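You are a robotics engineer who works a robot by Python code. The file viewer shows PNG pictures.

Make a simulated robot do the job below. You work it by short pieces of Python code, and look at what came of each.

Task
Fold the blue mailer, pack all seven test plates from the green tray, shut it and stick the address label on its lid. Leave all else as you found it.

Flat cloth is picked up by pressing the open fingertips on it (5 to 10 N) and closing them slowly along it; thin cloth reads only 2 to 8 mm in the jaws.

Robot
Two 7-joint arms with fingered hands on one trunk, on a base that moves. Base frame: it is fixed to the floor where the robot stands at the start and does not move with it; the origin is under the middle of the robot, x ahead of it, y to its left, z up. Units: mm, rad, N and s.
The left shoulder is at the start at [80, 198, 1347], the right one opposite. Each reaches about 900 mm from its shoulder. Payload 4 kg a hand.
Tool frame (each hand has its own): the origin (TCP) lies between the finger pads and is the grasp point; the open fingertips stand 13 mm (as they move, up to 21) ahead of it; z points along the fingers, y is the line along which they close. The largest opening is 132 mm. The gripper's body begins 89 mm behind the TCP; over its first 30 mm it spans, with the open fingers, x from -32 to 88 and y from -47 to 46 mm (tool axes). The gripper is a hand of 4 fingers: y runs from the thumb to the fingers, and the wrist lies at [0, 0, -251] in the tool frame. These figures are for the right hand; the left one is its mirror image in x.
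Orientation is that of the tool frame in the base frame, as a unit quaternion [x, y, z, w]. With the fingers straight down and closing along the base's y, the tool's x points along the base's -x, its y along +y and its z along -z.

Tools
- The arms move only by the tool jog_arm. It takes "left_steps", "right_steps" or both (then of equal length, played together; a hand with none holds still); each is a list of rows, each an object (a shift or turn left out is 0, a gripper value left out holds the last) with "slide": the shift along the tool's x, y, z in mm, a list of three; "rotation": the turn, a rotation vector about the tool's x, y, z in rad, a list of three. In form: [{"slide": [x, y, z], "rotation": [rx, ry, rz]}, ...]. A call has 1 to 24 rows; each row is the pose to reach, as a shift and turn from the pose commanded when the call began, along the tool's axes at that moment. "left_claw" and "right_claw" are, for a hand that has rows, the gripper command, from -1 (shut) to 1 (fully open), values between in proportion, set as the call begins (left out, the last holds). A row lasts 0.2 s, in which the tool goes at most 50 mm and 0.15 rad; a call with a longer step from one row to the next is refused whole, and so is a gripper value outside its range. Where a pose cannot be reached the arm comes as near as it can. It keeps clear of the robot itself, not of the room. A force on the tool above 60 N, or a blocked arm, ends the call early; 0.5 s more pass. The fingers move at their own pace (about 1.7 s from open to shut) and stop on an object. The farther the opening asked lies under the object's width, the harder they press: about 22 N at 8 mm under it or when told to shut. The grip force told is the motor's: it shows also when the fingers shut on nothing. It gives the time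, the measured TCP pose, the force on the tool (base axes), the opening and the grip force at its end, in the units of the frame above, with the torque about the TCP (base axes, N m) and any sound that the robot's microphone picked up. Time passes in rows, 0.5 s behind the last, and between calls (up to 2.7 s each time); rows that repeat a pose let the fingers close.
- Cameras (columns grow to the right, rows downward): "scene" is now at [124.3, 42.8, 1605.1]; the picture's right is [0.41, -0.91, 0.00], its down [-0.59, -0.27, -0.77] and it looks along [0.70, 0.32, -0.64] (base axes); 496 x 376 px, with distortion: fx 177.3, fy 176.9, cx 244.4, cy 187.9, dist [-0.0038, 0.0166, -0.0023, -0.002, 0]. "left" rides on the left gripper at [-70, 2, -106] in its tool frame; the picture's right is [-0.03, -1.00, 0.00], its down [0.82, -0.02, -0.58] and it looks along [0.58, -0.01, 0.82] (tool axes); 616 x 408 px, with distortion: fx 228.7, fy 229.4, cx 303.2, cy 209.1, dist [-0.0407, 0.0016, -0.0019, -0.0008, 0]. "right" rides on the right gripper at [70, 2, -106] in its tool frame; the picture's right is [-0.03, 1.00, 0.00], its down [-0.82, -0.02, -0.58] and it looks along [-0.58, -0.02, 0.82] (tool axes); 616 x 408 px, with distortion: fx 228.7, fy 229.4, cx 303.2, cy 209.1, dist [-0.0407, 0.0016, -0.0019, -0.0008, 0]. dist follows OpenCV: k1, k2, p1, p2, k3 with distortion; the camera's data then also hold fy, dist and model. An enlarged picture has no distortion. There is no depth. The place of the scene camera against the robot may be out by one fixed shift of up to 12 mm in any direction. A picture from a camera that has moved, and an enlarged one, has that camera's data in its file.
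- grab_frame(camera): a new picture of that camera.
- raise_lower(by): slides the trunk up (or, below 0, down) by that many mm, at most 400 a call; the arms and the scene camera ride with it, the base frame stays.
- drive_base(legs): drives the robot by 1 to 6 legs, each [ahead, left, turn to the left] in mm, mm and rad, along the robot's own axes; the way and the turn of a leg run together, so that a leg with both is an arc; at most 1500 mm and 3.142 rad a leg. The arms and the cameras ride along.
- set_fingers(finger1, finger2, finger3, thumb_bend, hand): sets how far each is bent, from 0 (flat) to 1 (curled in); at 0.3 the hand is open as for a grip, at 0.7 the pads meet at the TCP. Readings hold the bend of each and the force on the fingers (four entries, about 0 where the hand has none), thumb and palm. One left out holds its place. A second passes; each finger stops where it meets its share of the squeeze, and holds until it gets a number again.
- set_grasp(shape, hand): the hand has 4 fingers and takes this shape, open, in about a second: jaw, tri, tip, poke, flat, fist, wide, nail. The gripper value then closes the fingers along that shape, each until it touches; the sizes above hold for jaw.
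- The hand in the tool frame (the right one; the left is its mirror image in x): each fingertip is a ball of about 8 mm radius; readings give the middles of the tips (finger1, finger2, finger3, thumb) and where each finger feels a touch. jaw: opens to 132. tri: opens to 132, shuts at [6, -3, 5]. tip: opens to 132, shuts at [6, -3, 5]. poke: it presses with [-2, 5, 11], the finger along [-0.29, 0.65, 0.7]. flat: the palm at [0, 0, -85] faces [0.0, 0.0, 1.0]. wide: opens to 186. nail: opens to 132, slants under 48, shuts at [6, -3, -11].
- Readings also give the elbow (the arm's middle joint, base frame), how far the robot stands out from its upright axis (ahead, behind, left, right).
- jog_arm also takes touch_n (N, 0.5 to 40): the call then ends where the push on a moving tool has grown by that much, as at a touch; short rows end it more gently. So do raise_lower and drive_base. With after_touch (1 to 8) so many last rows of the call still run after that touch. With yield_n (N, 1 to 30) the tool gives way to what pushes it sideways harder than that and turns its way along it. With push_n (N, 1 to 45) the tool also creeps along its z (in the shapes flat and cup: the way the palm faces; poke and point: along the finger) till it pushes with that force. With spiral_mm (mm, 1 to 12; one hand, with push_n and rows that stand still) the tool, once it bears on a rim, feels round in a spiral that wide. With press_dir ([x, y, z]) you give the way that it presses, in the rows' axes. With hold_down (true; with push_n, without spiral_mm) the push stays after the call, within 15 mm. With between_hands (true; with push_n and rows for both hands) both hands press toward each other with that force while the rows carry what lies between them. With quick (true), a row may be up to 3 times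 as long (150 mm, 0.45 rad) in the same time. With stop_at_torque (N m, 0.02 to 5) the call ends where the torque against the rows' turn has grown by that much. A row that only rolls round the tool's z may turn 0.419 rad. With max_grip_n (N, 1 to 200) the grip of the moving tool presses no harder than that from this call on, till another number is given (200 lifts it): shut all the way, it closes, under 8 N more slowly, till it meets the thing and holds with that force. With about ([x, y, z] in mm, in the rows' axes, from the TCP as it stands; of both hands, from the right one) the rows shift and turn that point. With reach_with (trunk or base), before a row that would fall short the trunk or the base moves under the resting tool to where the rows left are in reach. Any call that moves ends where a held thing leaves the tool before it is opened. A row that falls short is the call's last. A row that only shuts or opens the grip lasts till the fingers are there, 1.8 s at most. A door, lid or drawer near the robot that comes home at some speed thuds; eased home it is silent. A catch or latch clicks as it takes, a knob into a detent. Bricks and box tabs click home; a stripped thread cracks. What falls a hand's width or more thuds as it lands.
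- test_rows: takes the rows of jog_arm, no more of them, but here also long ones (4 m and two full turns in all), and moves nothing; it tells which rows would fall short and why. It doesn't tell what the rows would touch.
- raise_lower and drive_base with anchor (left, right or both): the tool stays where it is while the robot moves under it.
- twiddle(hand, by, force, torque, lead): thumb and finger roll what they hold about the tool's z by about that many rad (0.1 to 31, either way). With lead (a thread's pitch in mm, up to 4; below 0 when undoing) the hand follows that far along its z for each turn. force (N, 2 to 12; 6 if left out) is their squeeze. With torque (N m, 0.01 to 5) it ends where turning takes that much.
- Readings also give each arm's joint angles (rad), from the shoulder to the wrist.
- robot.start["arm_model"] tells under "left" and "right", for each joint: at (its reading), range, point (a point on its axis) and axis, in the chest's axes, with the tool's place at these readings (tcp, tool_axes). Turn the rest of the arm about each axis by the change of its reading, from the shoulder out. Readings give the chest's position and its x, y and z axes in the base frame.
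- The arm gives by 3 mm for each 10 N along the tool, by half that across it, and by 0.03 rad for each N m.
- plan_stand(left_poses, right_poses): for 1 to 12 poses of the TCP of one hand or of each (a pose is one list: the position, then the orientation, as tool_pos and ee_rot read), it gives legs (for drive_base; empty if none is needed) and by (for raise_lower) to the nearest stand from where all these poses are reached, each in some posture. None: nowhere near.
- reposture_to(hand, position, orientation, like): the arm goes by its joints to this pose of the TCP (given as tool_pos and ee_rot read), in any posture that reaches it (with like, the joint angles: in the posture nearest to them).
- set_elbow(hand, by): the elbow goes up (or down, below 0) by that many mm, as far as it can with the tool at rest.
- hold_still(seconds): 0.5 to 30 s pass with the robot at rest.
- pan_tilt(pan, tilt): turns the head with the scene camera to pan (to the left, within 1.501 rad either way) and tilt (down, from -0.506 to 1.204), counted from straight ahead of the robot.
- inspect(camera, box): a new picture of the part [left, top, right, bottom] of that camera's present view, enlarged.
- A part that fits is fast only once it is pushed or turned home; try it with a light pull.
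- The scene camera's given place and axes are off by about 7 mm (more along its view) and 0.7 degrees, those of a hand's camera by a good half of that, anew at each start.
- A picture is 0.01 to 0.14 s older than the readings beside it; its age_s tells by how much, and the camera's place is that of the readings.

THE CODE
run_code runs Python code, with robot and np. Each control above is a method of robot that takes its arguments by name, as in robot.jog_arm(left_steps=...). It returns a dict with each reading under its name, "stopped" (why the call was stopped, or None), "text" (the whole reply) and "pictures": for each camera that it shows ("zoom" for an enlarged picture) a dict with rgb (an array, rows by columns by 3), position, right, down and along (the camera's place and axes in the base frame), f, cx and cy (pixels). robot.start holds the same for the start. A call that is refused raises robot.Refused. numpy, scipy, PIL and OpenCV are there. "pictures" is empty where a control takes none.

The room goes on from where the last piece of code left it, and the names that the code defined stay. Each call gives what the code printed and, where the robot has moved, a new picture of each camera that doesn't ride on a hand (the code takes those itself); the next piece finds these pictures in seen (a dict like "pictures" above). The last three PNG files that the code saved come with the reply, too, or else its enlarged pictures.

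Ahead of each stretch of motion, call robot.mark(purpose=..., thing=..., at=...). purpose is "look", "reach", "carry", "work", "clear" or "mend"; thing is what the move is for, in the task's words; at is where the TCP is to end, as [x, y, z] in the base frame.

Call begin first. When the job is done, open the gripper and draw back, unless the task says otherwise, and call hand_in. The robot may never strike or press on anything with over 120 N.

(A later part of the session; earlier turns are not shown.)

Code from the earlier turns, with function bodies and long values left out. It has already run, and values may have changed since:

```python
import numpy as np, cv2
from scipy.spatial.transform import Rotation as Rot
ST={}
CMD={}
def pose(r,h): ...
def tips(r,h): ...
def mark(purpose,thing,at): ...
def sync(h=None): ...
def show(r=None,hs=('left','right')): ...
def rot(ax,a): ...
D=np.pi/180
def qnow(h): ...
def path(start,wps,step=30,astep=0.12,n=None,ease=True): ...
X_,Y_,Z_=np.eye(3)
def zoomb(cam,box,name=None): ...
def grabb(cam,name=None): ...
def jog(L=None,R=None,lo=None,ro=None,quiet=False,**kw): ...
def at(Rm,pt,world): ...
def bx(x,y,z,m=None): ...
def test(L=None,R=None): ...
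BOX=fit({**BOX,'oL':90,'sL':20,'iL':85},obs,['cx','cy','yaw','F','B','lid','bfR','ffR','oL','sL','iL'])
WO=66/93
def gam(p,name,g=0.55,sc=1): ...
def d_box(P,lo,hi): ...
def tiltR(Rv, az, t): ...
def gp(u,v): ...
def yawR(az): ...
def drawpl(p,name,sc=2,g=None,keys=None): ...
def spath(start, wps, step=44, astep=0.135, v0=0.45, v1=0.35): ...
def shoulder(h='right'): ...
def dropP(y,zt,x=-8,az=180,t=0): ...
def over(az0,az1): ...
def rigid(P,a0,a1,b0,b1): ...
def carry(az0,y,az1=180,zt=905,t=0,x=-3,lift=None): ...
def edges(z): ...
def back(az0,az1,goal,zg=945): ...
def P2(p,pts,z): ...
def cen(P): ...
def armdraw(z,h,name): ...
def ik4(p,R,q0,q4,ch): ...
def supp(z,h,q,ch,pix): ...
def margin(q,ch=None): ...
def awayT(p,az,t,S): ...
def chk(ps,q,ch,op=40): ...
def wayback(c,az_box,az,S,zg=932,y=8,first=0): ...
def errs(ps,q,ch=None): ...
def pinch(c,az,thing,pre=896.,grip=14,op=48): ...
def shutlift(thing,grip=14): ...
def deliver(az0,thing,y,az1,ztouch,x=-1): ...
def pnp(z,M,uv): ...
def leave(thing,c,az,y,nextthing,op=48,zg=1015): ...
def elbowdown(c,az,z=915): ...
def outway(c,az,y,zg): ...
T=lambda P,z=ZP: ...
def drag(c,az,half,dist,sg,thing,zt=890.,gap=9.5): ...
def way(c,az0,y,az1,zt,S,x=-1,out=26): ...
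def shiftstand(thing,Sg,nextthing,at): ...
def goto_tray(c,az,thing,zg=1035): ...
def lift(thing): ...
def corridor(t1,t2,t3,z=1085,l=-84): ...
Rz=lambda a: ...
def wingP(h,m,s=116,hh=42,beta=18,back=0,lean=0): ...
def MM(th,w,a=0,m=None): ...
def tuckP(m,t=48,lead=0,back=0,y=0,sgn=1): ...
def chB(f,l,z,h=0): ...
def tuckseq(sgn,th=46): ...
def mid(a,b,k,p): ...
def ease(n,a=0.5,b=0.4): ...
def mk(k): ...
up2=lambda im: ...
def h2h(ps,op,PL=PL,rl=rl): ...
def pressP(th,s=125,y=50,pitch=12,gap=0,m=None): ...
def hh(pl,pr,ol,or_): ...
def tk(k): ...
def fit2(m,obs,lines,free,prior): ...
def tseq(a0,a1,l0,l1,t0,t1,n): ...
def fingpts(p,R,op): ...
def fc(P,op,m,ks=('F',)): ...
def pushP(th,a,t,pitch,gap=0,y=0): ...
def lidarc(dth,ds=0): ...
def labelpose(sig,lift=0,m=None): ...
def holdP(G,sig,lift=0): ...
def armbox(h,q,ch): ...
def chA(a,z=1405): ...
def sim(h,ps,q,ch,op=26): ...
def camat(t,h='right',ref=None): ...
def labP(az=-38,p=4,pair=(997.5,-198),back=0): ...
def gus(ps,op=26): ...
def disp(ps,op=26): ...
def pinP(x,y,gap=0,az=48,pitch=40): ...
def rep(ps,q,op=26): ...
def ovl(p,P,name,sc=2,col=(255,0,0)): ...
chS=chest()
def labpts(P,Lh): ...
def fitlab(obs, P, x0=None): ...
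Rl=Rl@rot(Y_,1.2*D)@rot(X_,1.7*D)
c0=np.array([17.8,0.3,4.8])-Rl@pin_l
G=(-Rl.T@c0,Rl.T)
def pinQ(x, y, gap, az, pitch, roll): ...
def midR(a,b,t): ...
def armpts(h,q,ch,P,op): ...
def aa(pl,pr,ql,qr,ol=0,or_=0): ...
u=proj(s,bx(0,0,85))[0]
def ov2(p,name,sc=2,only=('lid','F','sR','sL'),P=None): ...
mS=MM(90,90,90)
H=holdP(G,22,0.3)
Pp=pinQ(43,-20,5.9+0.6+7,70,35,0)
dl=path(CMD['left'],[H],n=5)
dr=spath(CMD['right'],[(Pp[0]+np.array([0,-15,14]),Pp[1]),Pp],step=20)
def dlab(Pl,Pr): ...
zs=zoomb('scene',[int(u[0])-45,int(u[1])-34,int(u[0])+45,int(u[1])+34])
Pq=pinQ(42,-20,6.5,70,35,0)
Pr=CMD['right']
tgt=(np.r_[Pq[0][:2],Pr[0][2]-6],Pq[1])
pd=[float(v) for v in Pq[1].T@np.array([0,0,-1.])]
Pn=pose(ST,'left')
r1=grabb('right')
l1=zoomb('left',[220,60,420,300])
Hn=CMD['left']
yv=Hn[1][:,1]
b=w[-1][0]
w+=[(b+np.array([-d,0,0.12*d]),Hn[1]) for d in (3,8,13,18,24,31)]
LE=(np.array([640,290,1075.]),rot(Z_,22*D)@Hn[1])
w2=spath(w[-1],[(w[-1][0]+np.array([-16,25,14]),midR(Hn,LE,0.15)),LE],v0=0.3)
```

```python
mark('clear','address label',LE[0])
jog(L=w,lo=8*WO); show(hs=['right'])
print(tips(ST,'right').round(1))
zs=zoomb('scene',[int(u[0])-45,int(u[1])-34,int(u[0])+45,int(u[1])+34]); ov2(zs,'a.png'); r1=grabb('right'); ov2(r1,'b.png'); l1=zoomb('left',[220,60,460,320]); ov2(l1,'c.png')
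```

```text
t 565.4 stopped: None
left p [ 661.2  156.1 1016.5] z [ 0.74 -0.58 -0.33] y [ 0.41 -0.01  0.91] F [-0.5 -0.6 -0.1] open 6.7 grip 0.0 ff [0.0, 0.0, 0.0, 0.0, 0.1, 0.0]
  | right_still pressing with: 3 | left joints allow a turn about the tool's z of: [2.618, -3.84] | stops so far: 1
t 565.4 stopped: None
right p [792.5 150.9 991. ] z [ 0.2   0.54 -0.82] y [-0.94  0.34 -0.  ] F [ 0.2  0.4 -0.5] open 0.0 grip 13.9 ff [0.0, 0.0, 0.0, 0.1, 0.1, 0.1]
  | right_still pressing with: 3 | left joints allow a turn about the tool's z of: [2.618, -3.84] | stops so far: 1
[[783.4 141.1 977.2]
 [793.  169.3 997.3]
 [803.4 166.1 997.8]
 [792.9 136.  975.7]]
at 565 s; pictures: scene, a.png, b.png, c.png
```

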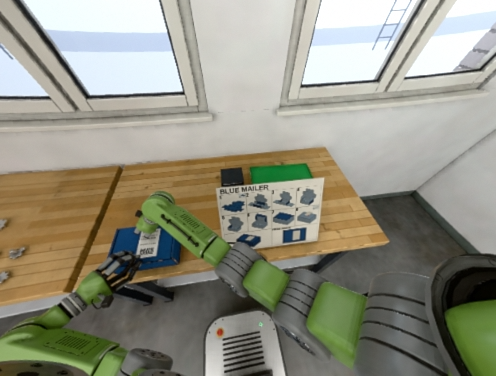

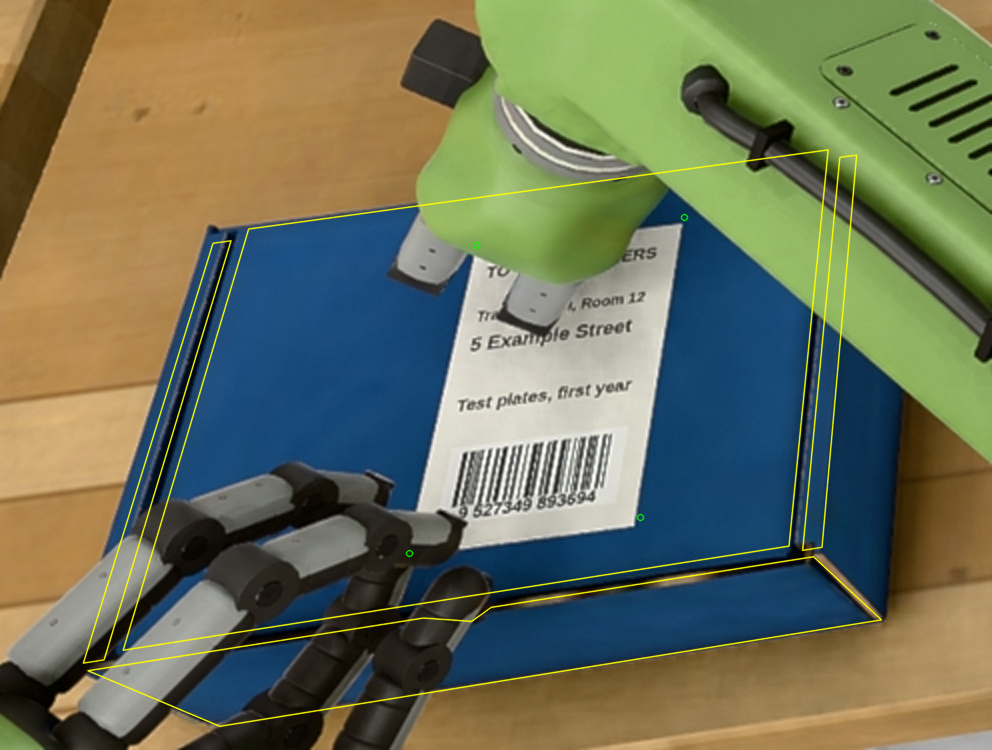

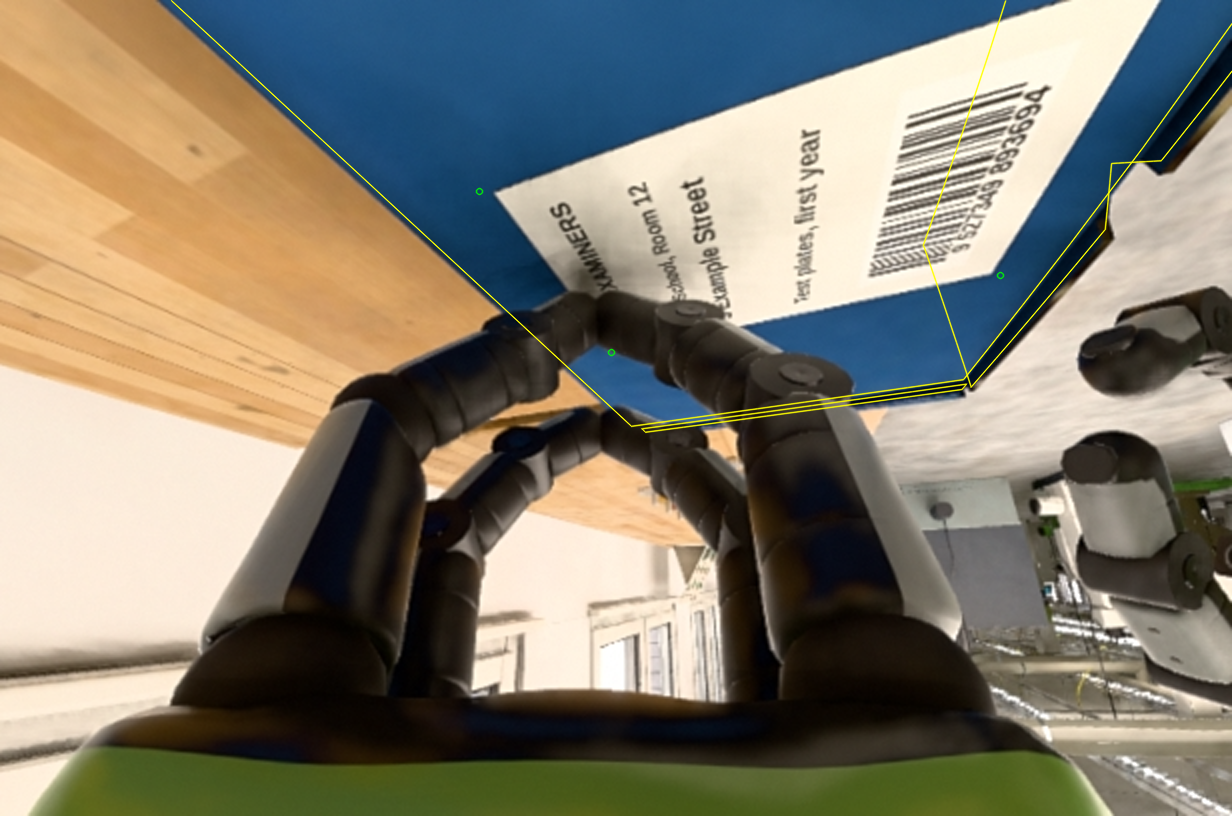

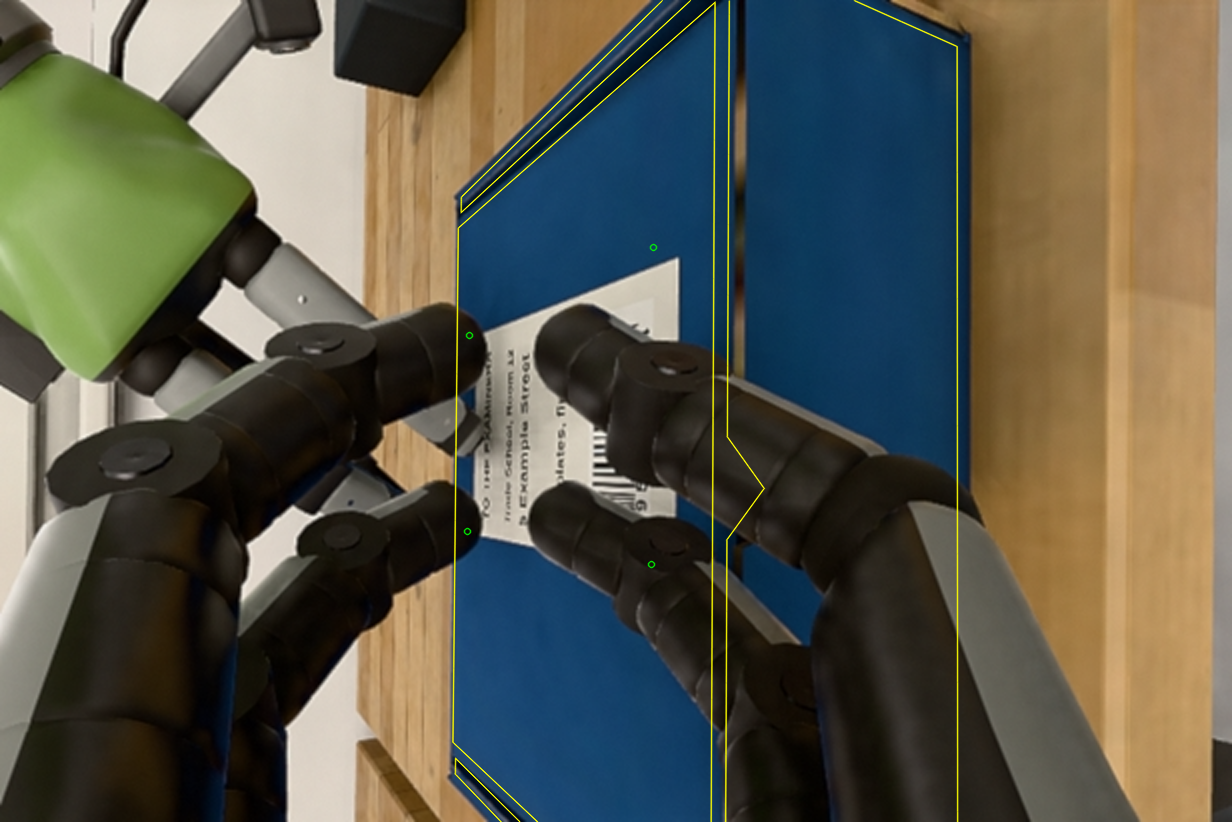

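```python
w2=spath(CMD['left'],[(CMD['left'][0]+np.array([-16,25,14]),midR(Hn,LE,0.15)),LE],v0=0.3)
jog(L=w2,lo=60*WO); show(hs=['right']); print(tips(ST,'right').round(1))
sync('right')
def dabP(x,y,gap,az=12,pitch=28):
    R=tiltR(yawR(az+180),az,pitch)
    T=np.array([[0,sy*5,5] for sy in (1,-1)],float); k=np.argmin((T@R.T)[:,2])
    return at(R,T[k],bx(x,y,85.3+8.0+gap))
for az in (0,12,25):
    Pd=dabP(-3,-20,5,az); print(az,np.degrees(Rot.from_matrix(CMD['right'][1].T@Pd[1]).magnitude()).round(),Pd[1][:,0].round(2))
    sim('right',spath(CMD['right'],[(CMD['right'][0]+np.array([-10,0,12]),midR(CMD['right'],Pd,0.3)),Pd,dabP(-42,-20,5,az),dabP(36,-20,5,az)]),qnow('right'),chS,-5)
```

```text
t 566.8 stopped: None
left p [ 637.2  292.2 1077.4] z [ 0.9  -0.26 -0.33] y [0.38 0.15 0.91] F [-0.3  0.3  0.4] open 58.8 grip 0.1 ff [0.0, 0.1, 0.0, 0.0, 0.0, 0.0]
  | right_still pressing with: 3 | left joints allow a turn about the tool's z of: [2.793, -3.665] | stops so far: 1
t 566.8 stopped: None
right p [793.1 151.9 988.5] z [ 0.19  0.54 -0.82] y [-0.94  0.34 -0.  ] F [-0.8 -0.2  3.1] open 0.0 grip 13.0 ff [0.1, 0.0, 0.1, 0.0, 0.0, 0.1]
  | right_still pressing with: 3 | left joints allow a turn about the tool's z of: [2.793, -3.665] | stops so far: 1
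[[784.  142.2 974.7]
 [793.5 170.3 994.9]
 [804.  167.2 995.3]
 [793.7 139.  974.9]]
0 45.0 [-0. -1. -0.]
right n 11 err 0.1 end [-1.04  0.88  0.19  0.48  0.03 -1.56 -1.58] q6max -1.4 q7 -1.63 -1.44 dq 0.12 arm [176 150] {'lid': (6, 6), 'F': (33, 7)}
12 49.0 [ 0.21 -0.98  0.  ]
right n 11 err 0.0 end [-1.01  0.72  0.29  0.63  0.1  -1.55 -1.84] q6max -1.4 q7 -1.84 -1.65 dq 0.1 arm [175 148] {'lid': (6, 6), 'F': (34, 8)}
25 56.0 [ 0.42 -0.91 -0.  ]
right n 12 err 0.0 end [-0.98  0.62  0.34  0.75  0.19 -1.53 -2.13] q6max -1.39 q7 -2.13 -1.67 dq 0.09 arm [174 145] {'lid': (6, 7), 'F': (33, 8)}
at 567 s; pictures: scene
```

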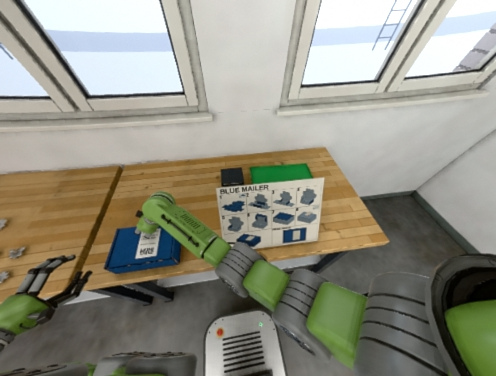

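```python
sync('right'); Pr=CMD['right']; mark('work','address label',Pr[0])
pd=[float(v) for v in Pr[1].T@np.array([0,0,-1.])]
jog(R=[Pr]*4,push_n=10,press_dir=pd)
print(tips(ST,'right').round(1)); print(ST.get('sound'), [l for l in ST['text'].split('\n') if 'sound' in l or 'heard' in l])
r1=grabb('right'); ov2(r1,'b.png'); l1=grabb('left'); ov2(l1,'c.png')
```

```text
t 567.7 stopped: None
right p [793.  152.  988.2] z [ 0.2   0.54 -0.82] y [-0.94  0.34 -0.  ] F [-1.3 -1.8  9.9] open 0.0 grip 13.7 ff [0.0, 0.0, 0.1, 0.0, 0.1, 0.0]
  | left_mean force: [-0.06, 0.24, 0.2] | right_mean force: [-0.54, -1.96, 7.42] | right joints allow a turn about the tool's z of: [4.712, -1.222] | stops so far: 1
[[784.  142.3 974.4]
 [793.5 170.5 994.5]
 [803.9 167.3 995. ]
 [793.7 139.1 974.6]]
None []
at 568 s; pictures: scene, b.png, c.png
```

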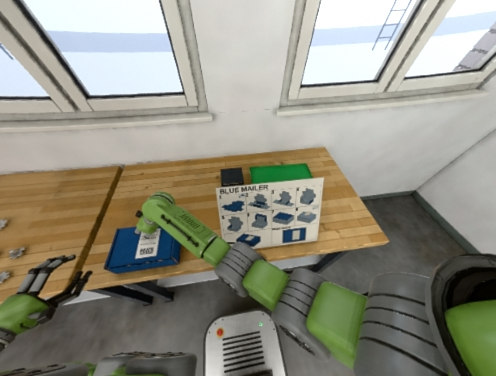

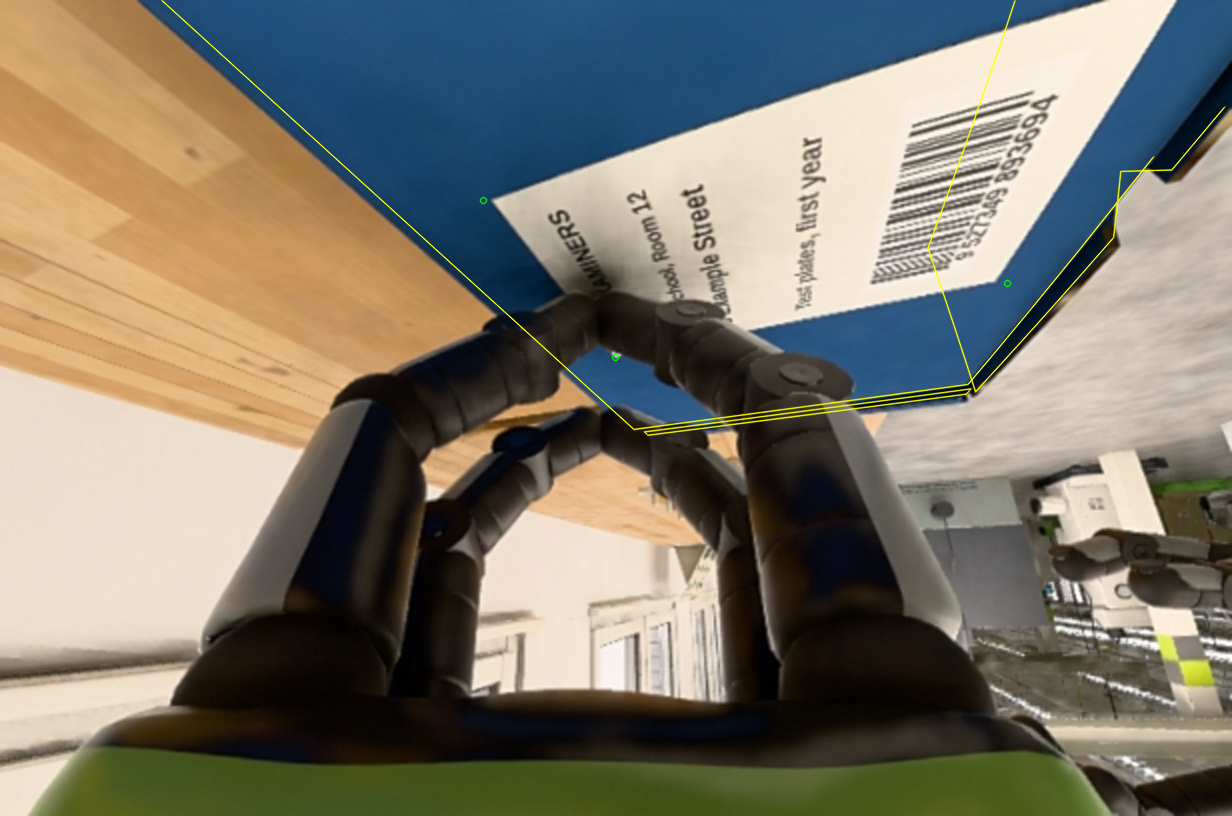

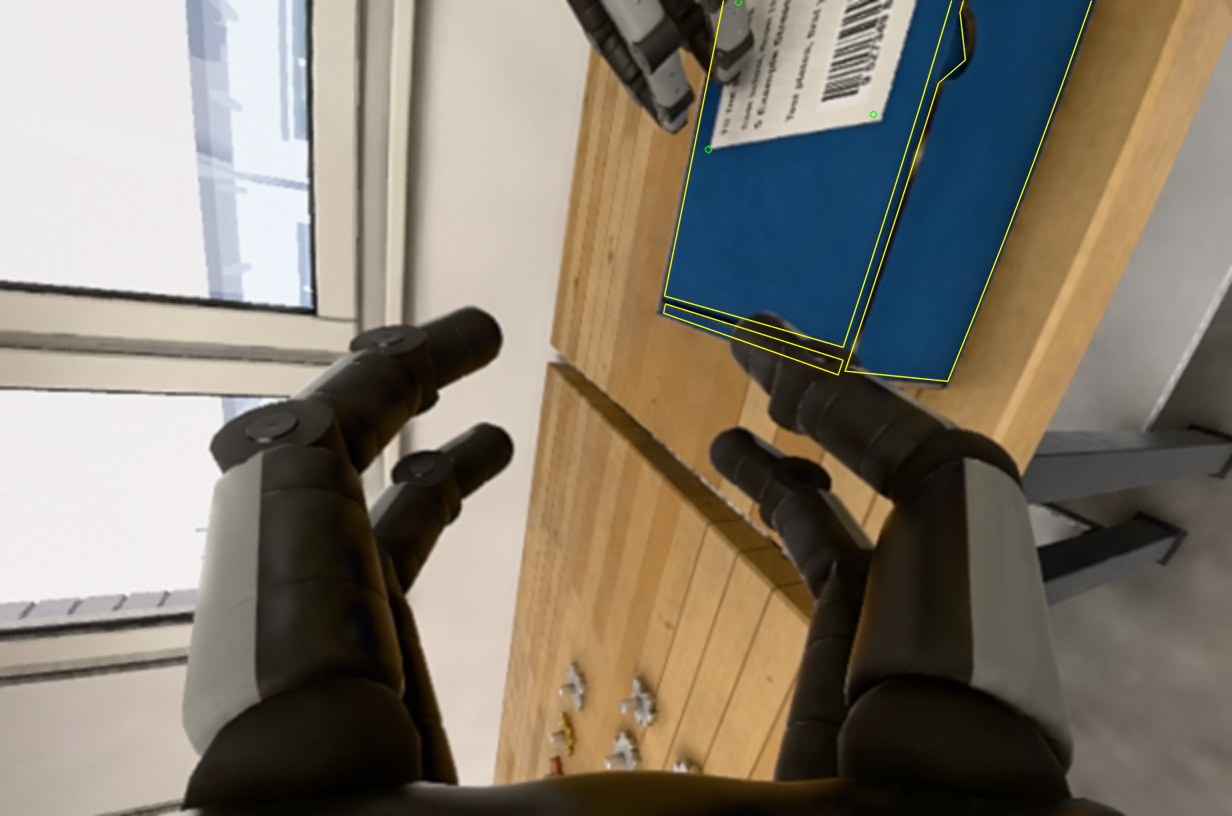

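```python
Pd=dabP(-3,-20,5,6)
mark('work','address label',dabP(-3,-20,1,6)[0])
pr_=pose(ST,'right')
ps=spath(CMD['right'],[(pr_[0]+np.array([-1,0,8]),pr_[1]),(pr_[0]+np.array([-25,-4,6]),midR(pr_,Pd,0.55)),Pd],v0=0.6,v1=0.5)
print([fc(P,-5,mS,('lid',)) for P in ps])
jog(R=ps); print(tips(ST,'right').round(1))
def press(n=10,rows_=5,down=3):
    sync('right'); P=CMD['right']; T=(P[0]+np.array([0,0,-down]),P[1])
    jog(R=[T]*rows_,push_n=n,press_dir=[float(v) for v in P[1].T@np.array([0,0,-1.])]); print(tips(ST,'right').round(1))
press(10,6,max(0,tips(ST,'right')[:,2].min()-975.5))
r1=grabb('right'); ov2(r1,'b.png'); l1=grabb('left'); ov2(l1,'c.png')
```

```text
[[10.1], [10.4], [10.6], [10.8], [10.8], [9.3], [7.4], [6.1]]
t 569.7 stopped: None
right p [739.9 142.4 980.2] z [ 0.47  0.05 -0.88] y [-0.88 -0.09 -0.47] F [ 0.4 -0.1  0.3] open 0.0 grip 13.9 ff [0.0, 0.0, 0.0, 0.1, 0.0, 0.1]
  | right joints allow a turn about the tool's z of: [4.538, -1.222] | stops so far: 1
[[739.2 124.3 974. ]
 [735.2 160.  973.1]
 [744.7 161.7 978.3]
 [748.9 125.  978.1]]
t 571.1 stopped: None
right p [740.  142.  974.8] z [ 0.47  0.05 -0.88] y [-0.87 -0.09 -0.48] F [-2.5 -2.5  9.2] open 0.0 grip 14.1 ff [0.1, 0.0, 0.1, 0.1, 0.0, 0.0]
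  | left_mean force: [0.28, -0.22, -0.16] | right_mean force: [-0.44, -1.53, 6.54] | right joints allow a turn about the tool's z of: [4.538, -1.222] | stops so far: 1
[[740.6 123.8 969.3]
 [736.2 159.7 969.1]
 [745.2 160.  973.1]
 [749.9 124.1 972.5]]
at 571 s; pictures: scene, b.png, c.png
```

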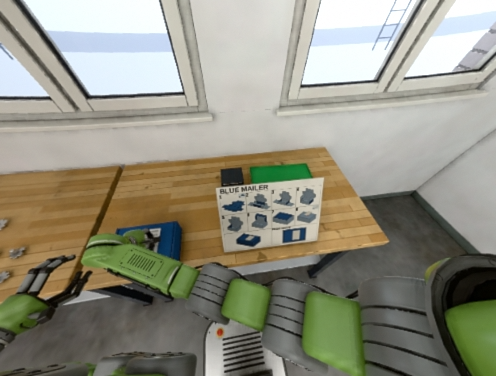

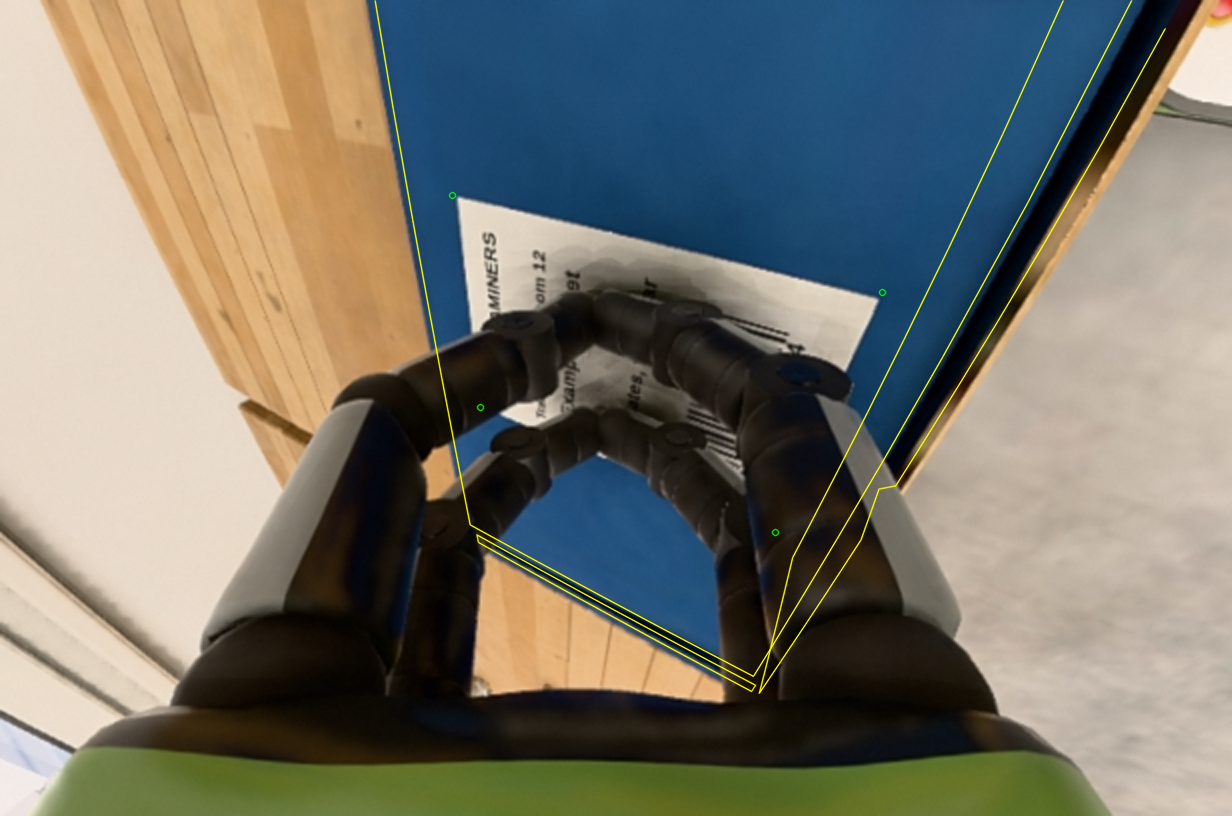

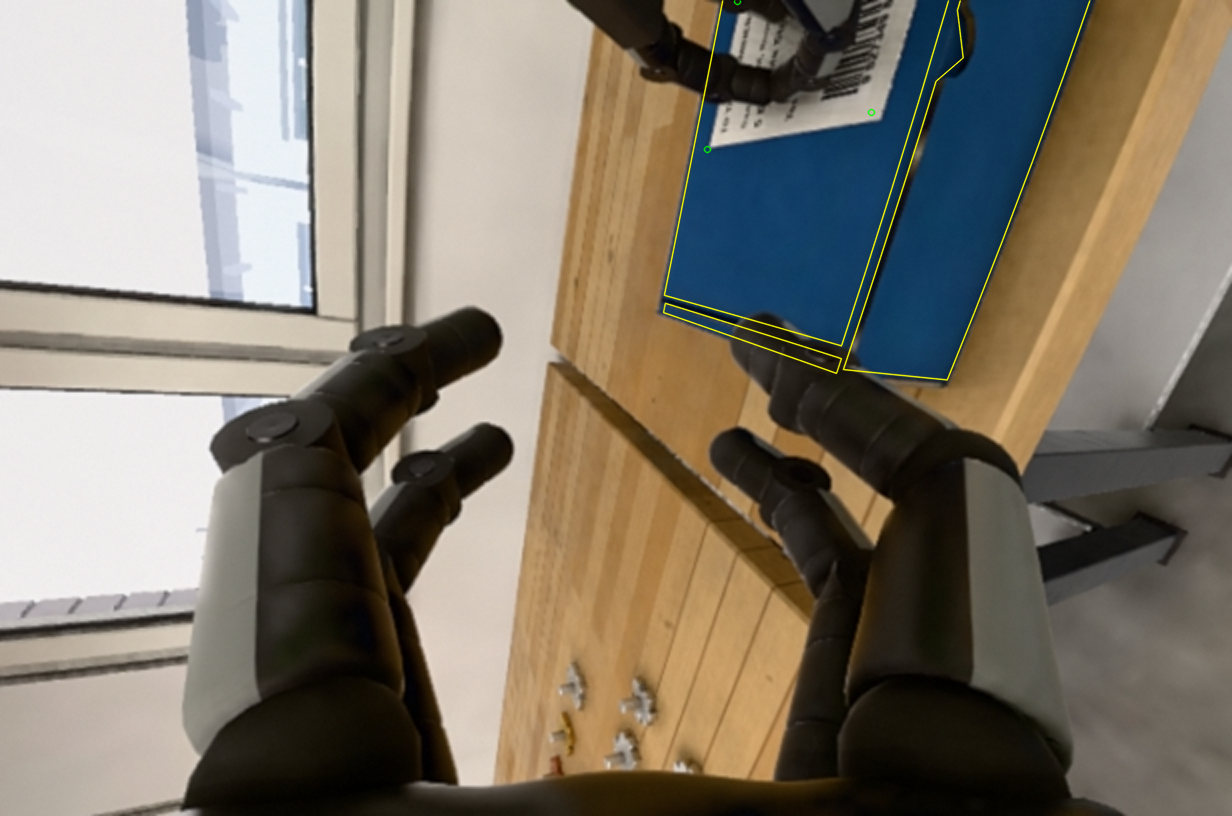

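```python
Pd=dabP(-45,-20,2,6); mark('work','address label',dabP(-45,-20,-3,6)[0])
pr_=pose(ST,'right')
ps=[(pr_[0]+np.array([0,0,5]),Pd[1]),(pr_[0]+np.array([-12,0,10]),Pd[1]),(Pd[0]+np.array([10,0,5]),Pd[1]),Pd]
jog(R=ps); print(tips(ST,'right').round(1))
press(10,6,max(0,tips(ST,'right')[:,2].min()-971.5))
rA=grabb('right'); ov2(rA,'b.png'); lA=zoomb('left',[320,0,520,200]); ov2(lA,'c.png')
```

```text
t 572.5 stopped: None
right p [697.7 140.3 978. ] z [ 0.46  0.05 -0.88] y [-0.88 -0.09 -0.47] F [-1.2 -0.4  0.5] open 0.0 grip 13.9 ff [0.0, 0.0, 0.1, 0.0, 0.1, 0.0]
  | right joints allow a turn about the tool's z of: [4.538, -1.396] | stops so far: 1
[[698.1 122.1 972. ]
 [693.8 158.4 971.5]
 [702.9 158.2 976.3]
 [707.5 122.4 975.5]]
t 573.9 stopped: None
right p [697.1 142.7 974.2] z [ 0.47  0.05 -0.88] y [-0.88 -0.09 -0.47] F [-0.8 -2.4 10.5] open 0.0 grip 14.3 ff [0.0, 0.0, 0.0, 0.1, 0.1, 0.0]
  | left_mean force: [0.27, 0.1, -0.06] | right_mean force: [-0.14, -1.95, 7.11] | right joints allow a turn about the tool's z of: [4.538, -1.396] | stops so far: 1
[[697.2 125.1 968.8]
 [693.7 160.9 967.4]
 [702.3 160.7 972.6]
 [706.9 124.9 971.8]]
at 574 s; pictures: scene, b.png, c.png
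```

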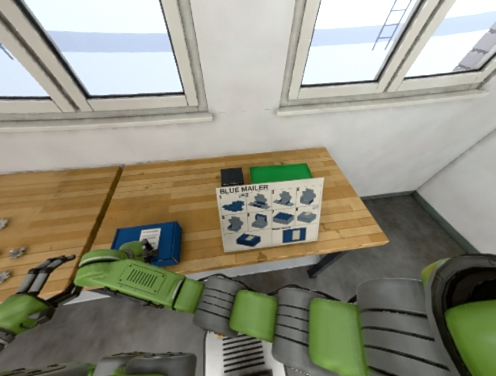

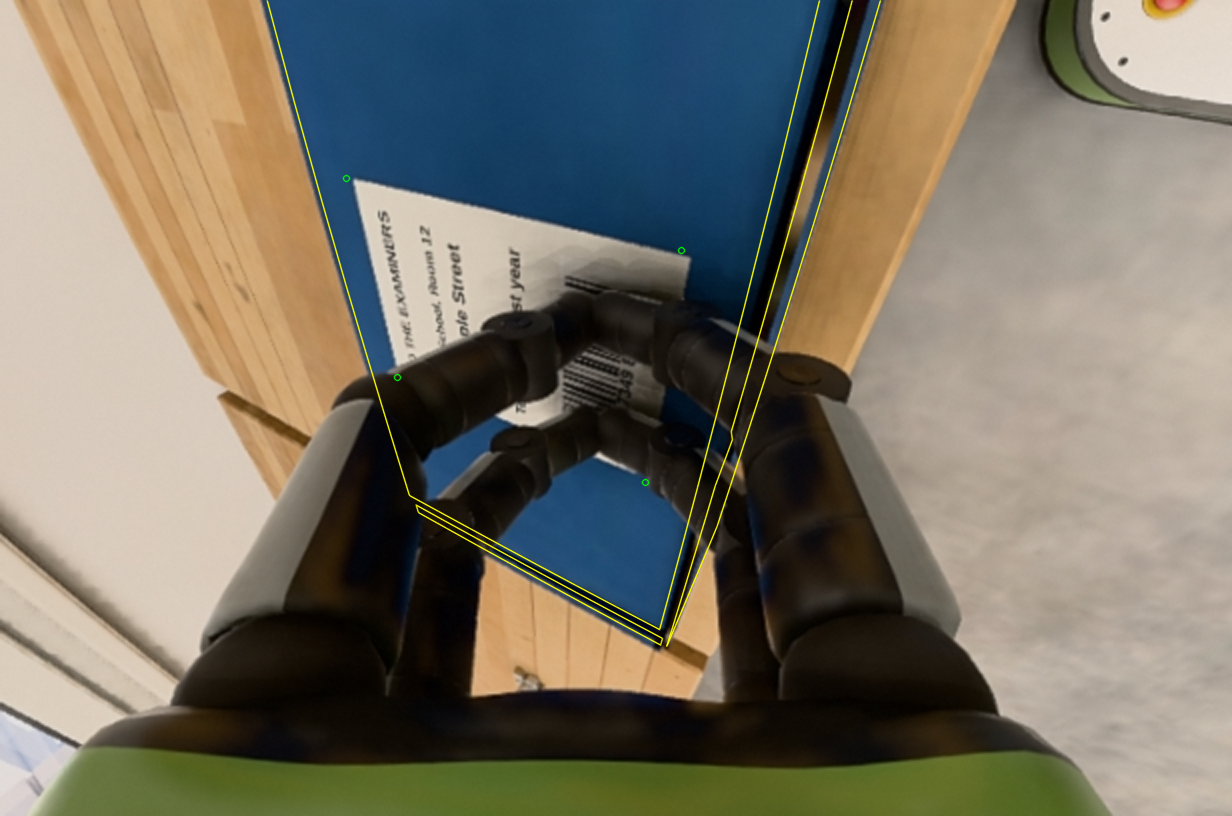

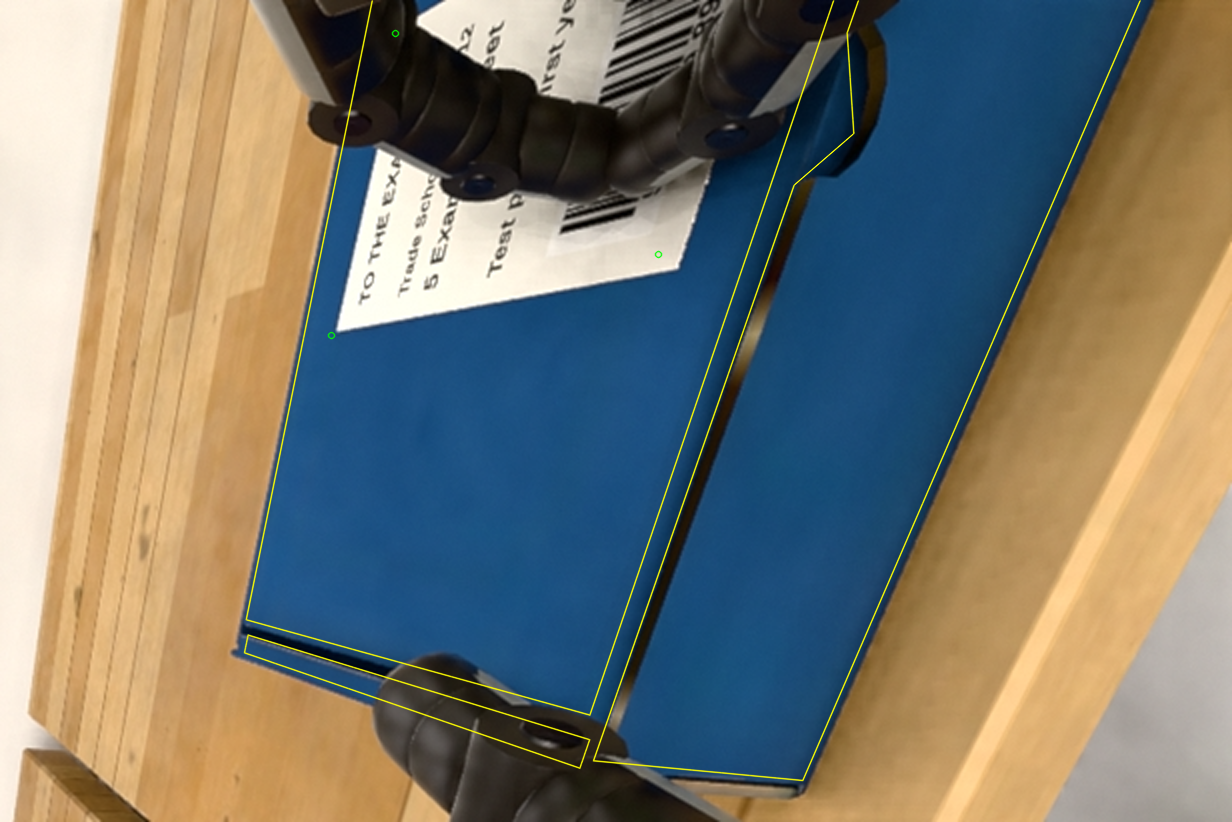

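```python
P=CMD['right']; pd=[float(v) for v in P[1].T@np.array([0,0,-1.])]
mark('work','address label',P[0]+np.array([10,0,2]))
up=np.array([0,0,1.5])
ps=[(P[0]+up,P[1])]*2+[(P[0]+up+np.array([d,0,0]),P[1]) for d in (2,5,8,10)]
jog(R=ps,push_n=2.5,press_dir=pd); print(tips(ST,'right').round(1))
lB=zoomb('left',[320,0,520,200]); ov2(lB,'c.png'); rB=grabb('right'); ov2(rB,'b.png')
```

```text
t 575.6 stopped: None
right p [706.5 142.4 975.6] z [ 0.46  0.05 -0.88] y [-0.88 -0.09 -0.47] F [-0.7  1.   3. ] open 0.0 grip 13.8 ff [0.0, 0.0, 0.1, 0.0, 0.1, 0.0]
  | right joints allow a turn about the tool's z of: [4.538, -1.396] | stops so far: 1
[[707.4 123.6 968.7]
 [703.1 160.5 968.9]
 [711.7 160.3 973.9]
 [716.3 124.5 973.1]]
at 576 s; pictures: scene, c.png, b.png
```

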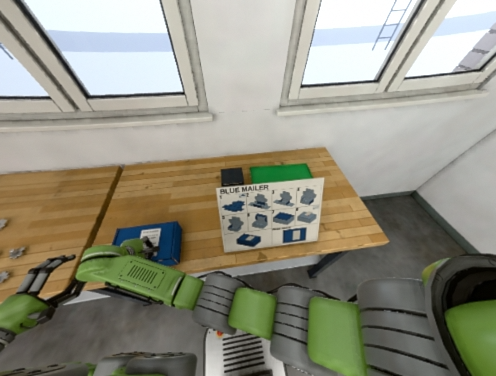

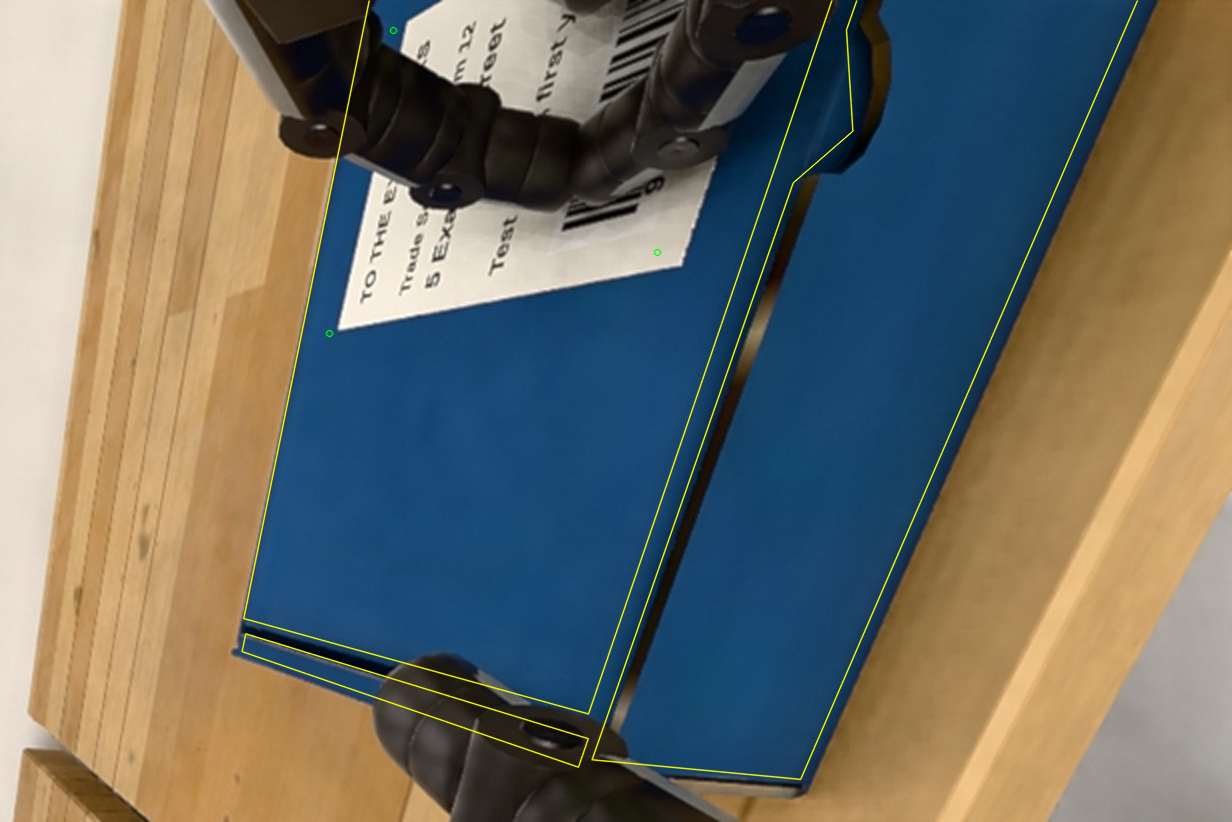

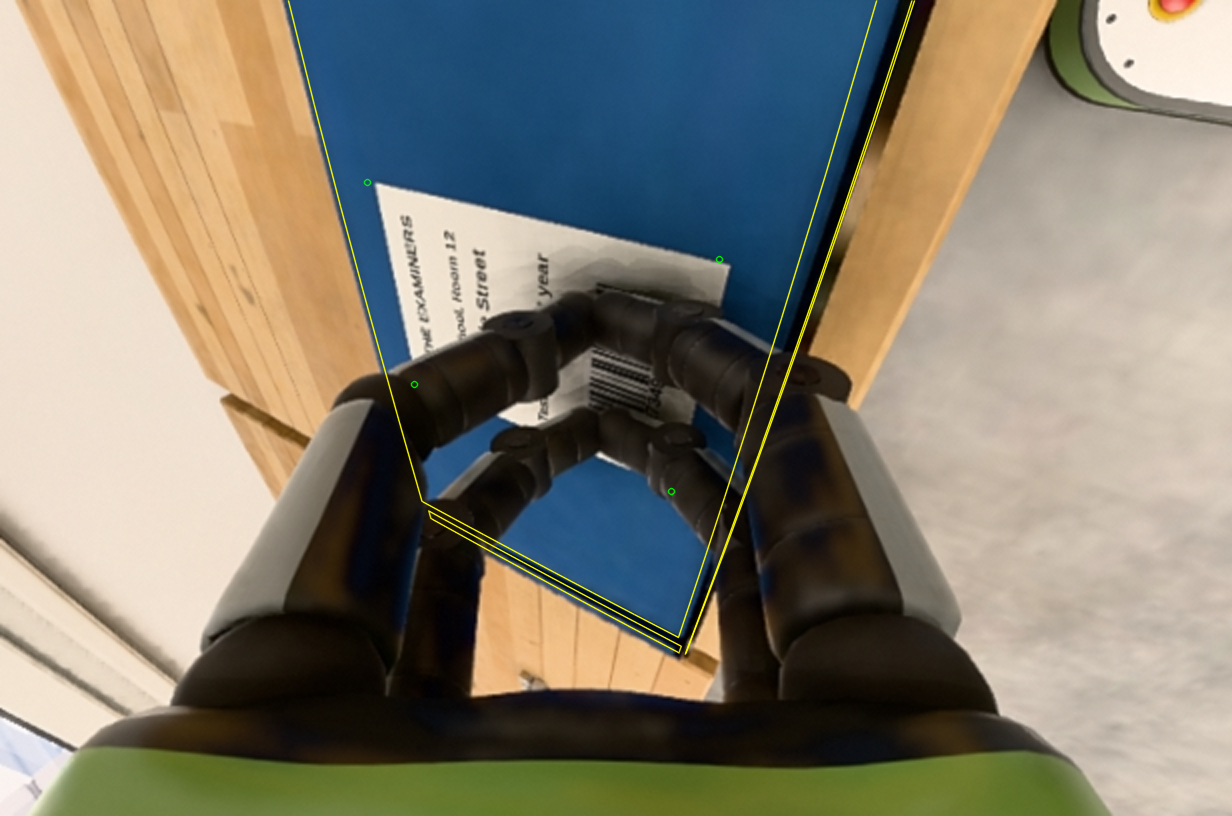

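```python
P=CMD['right']
mark('work','address label',P[0]+np.array([76,0,0]))
ps=[(P[0]+np.array([d,0,0]),P[1]) for d in (0,5,14,25,37,49,60,69,74,76)]
jog(R=ps,push_n=6,press_dir=pd); print(tips(ST,'right').round(1))
lB=zoomb('left',[320,0,520,200]); ov2(lB,'c.png'); rB=grabb('right'); ov2(rB,'b.png')
```

```text
t 578.1 stopped: None
right p [784.  141.  978.2] z [ 0.46  0.05 -0.88] y [-0.88 -0.09 -0.47] F [-2.2  0.4  6. ] open 0.0 grip 14.3 ff [0.0, 0.1, 0.1, 0.0, 0.0, 0.0]
  | right joints allow a turn about the tool's z of: [4.712, -1.222] | stops so far: 1
[[784.8 122.2 971.3]
 [780.5 159.2 971.5]
 [789.1 159.  976.6]
 [793.7 123.2 975.7]]
at 578 s; pictures: scene, c.png, b.png
```

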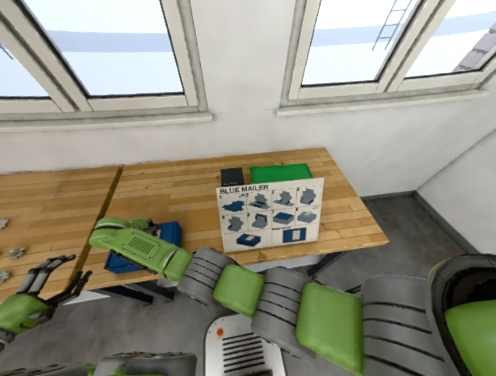

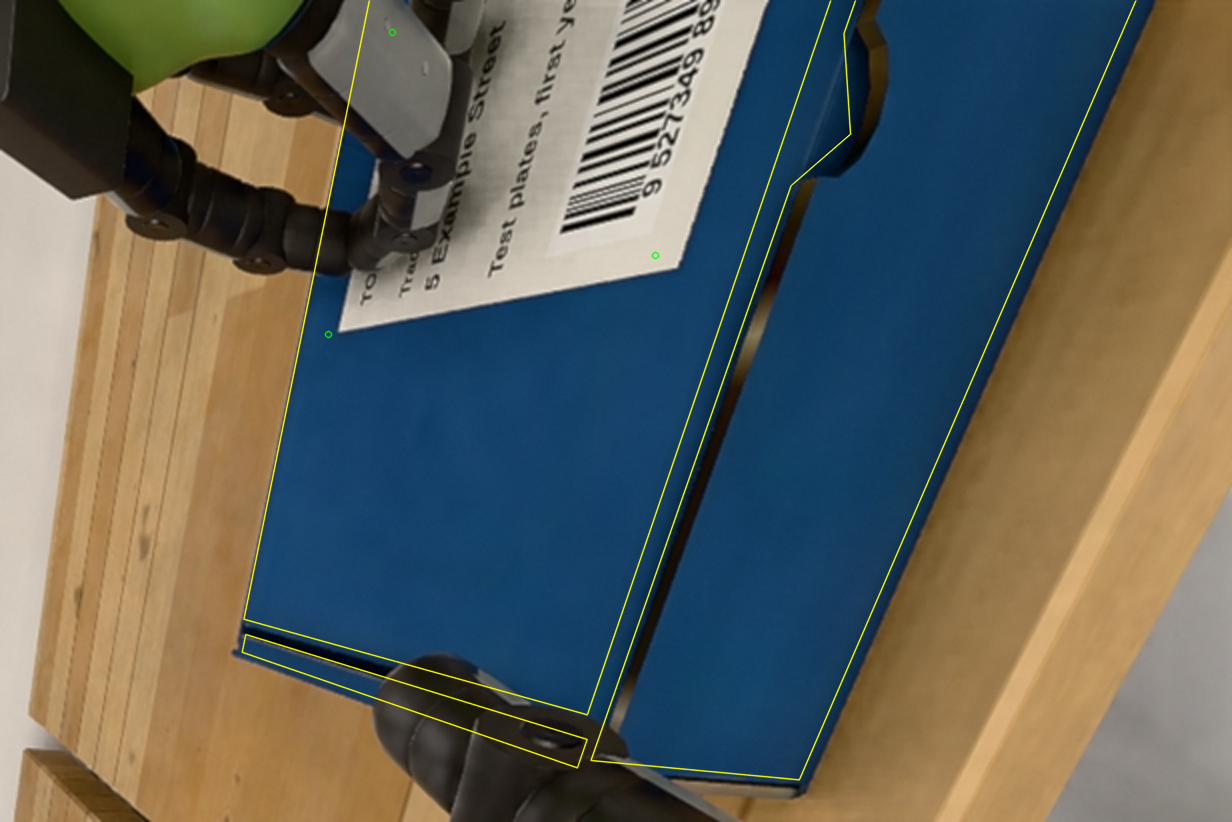

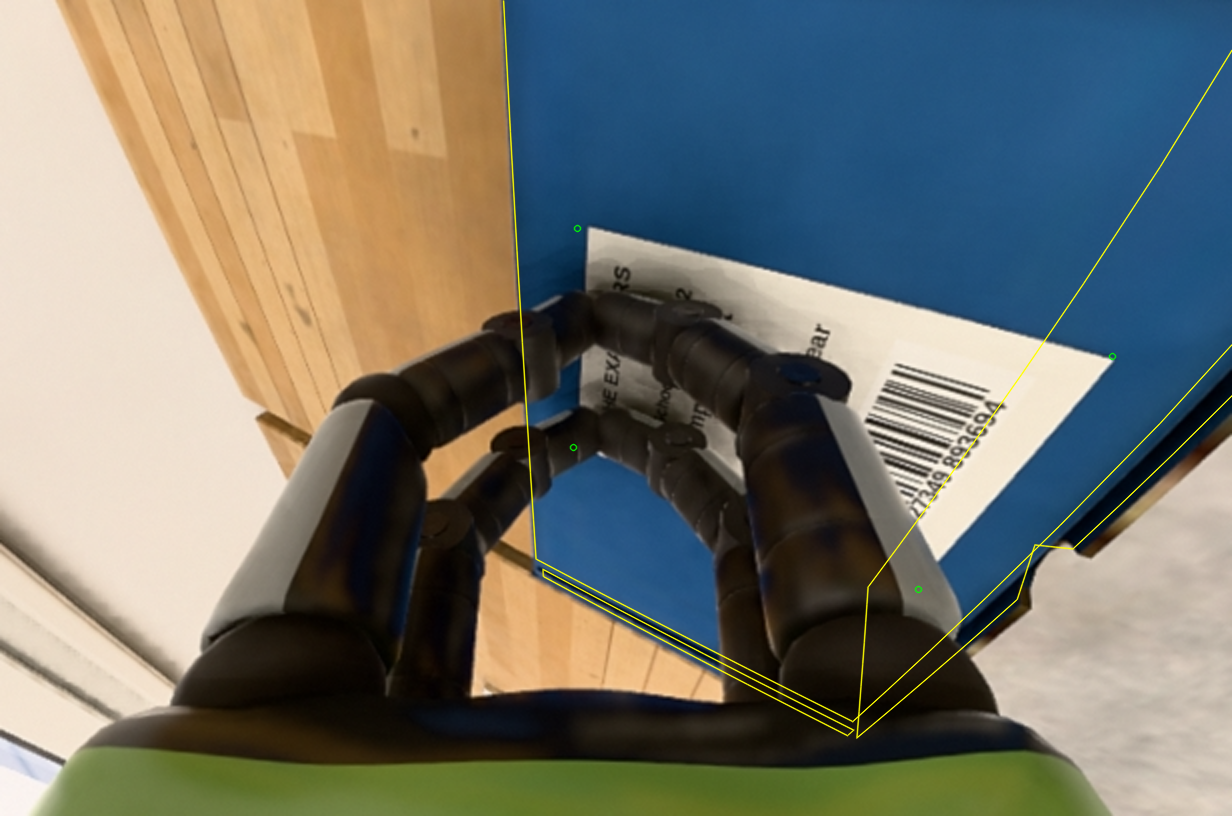

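```python
pr_=pose(ST,'right')
RE=(np.array([640,-150,1100.]),tiltR(yawR(186),6,48))
ps=spath(CMD['right'],[(pr_[0]+np.array([-3,-2,22]),pr_[1]),(pr_[0]+np.array([-45,-60,85]),midR(pr_,RE,0.35)),RE])
sim('right',ps,qnow('right'),chS,70); print([fc(P,70,mS,('lid',)) for P in ps[:4]],hh([pose(ST,'left')],ps,60,70))
if test(None,ps):
    mark('clear','address label',RE[0])
    jog(R=ps,ro=80)
    zs=zoomb('scene',[int(u[0])-45,int(u[1])-34,int(u[0])+45,int(u[1])+34]); ov2(zs,'a.png'); gam(zs,'a0.png',1.0,2)
    lB=zoomb('left',[320,0,520,200]); gam(lB,'c.png',0.8,2)
```

```text
right n 11 err 0.2 end [-1.14 -0.75  0.94  1.98 -0.03 -2.01 -1.68] q6max -1.59 q7 -1.71 -1.63 dq 0.2 arm [189 247] {'lid': (-2, 0)}
[[-2.0], [25.7], [50.2], [65.1]] [99, 106, 125, 154, 178, 203, 231, 262, 297, 324, 337]
every row is in reach
t 580.8 stopped: None
right p [ 634.7 -149.5 1096.1] z [ 0.74  0.08 -0.67] y [-0.66 -0.07 -0.75] F [-0.   0.2 -0.3] open 78.4 grip 0.1 ff [0.0, 0.0, 0.0, 0.0, 0.1, 0.1]
  | right joints allow a turn about the tool's z of: [4.538, -1.222] | stops so far: 1
at 581 s; pictures: scene, a.png, a0.png, c.png
```

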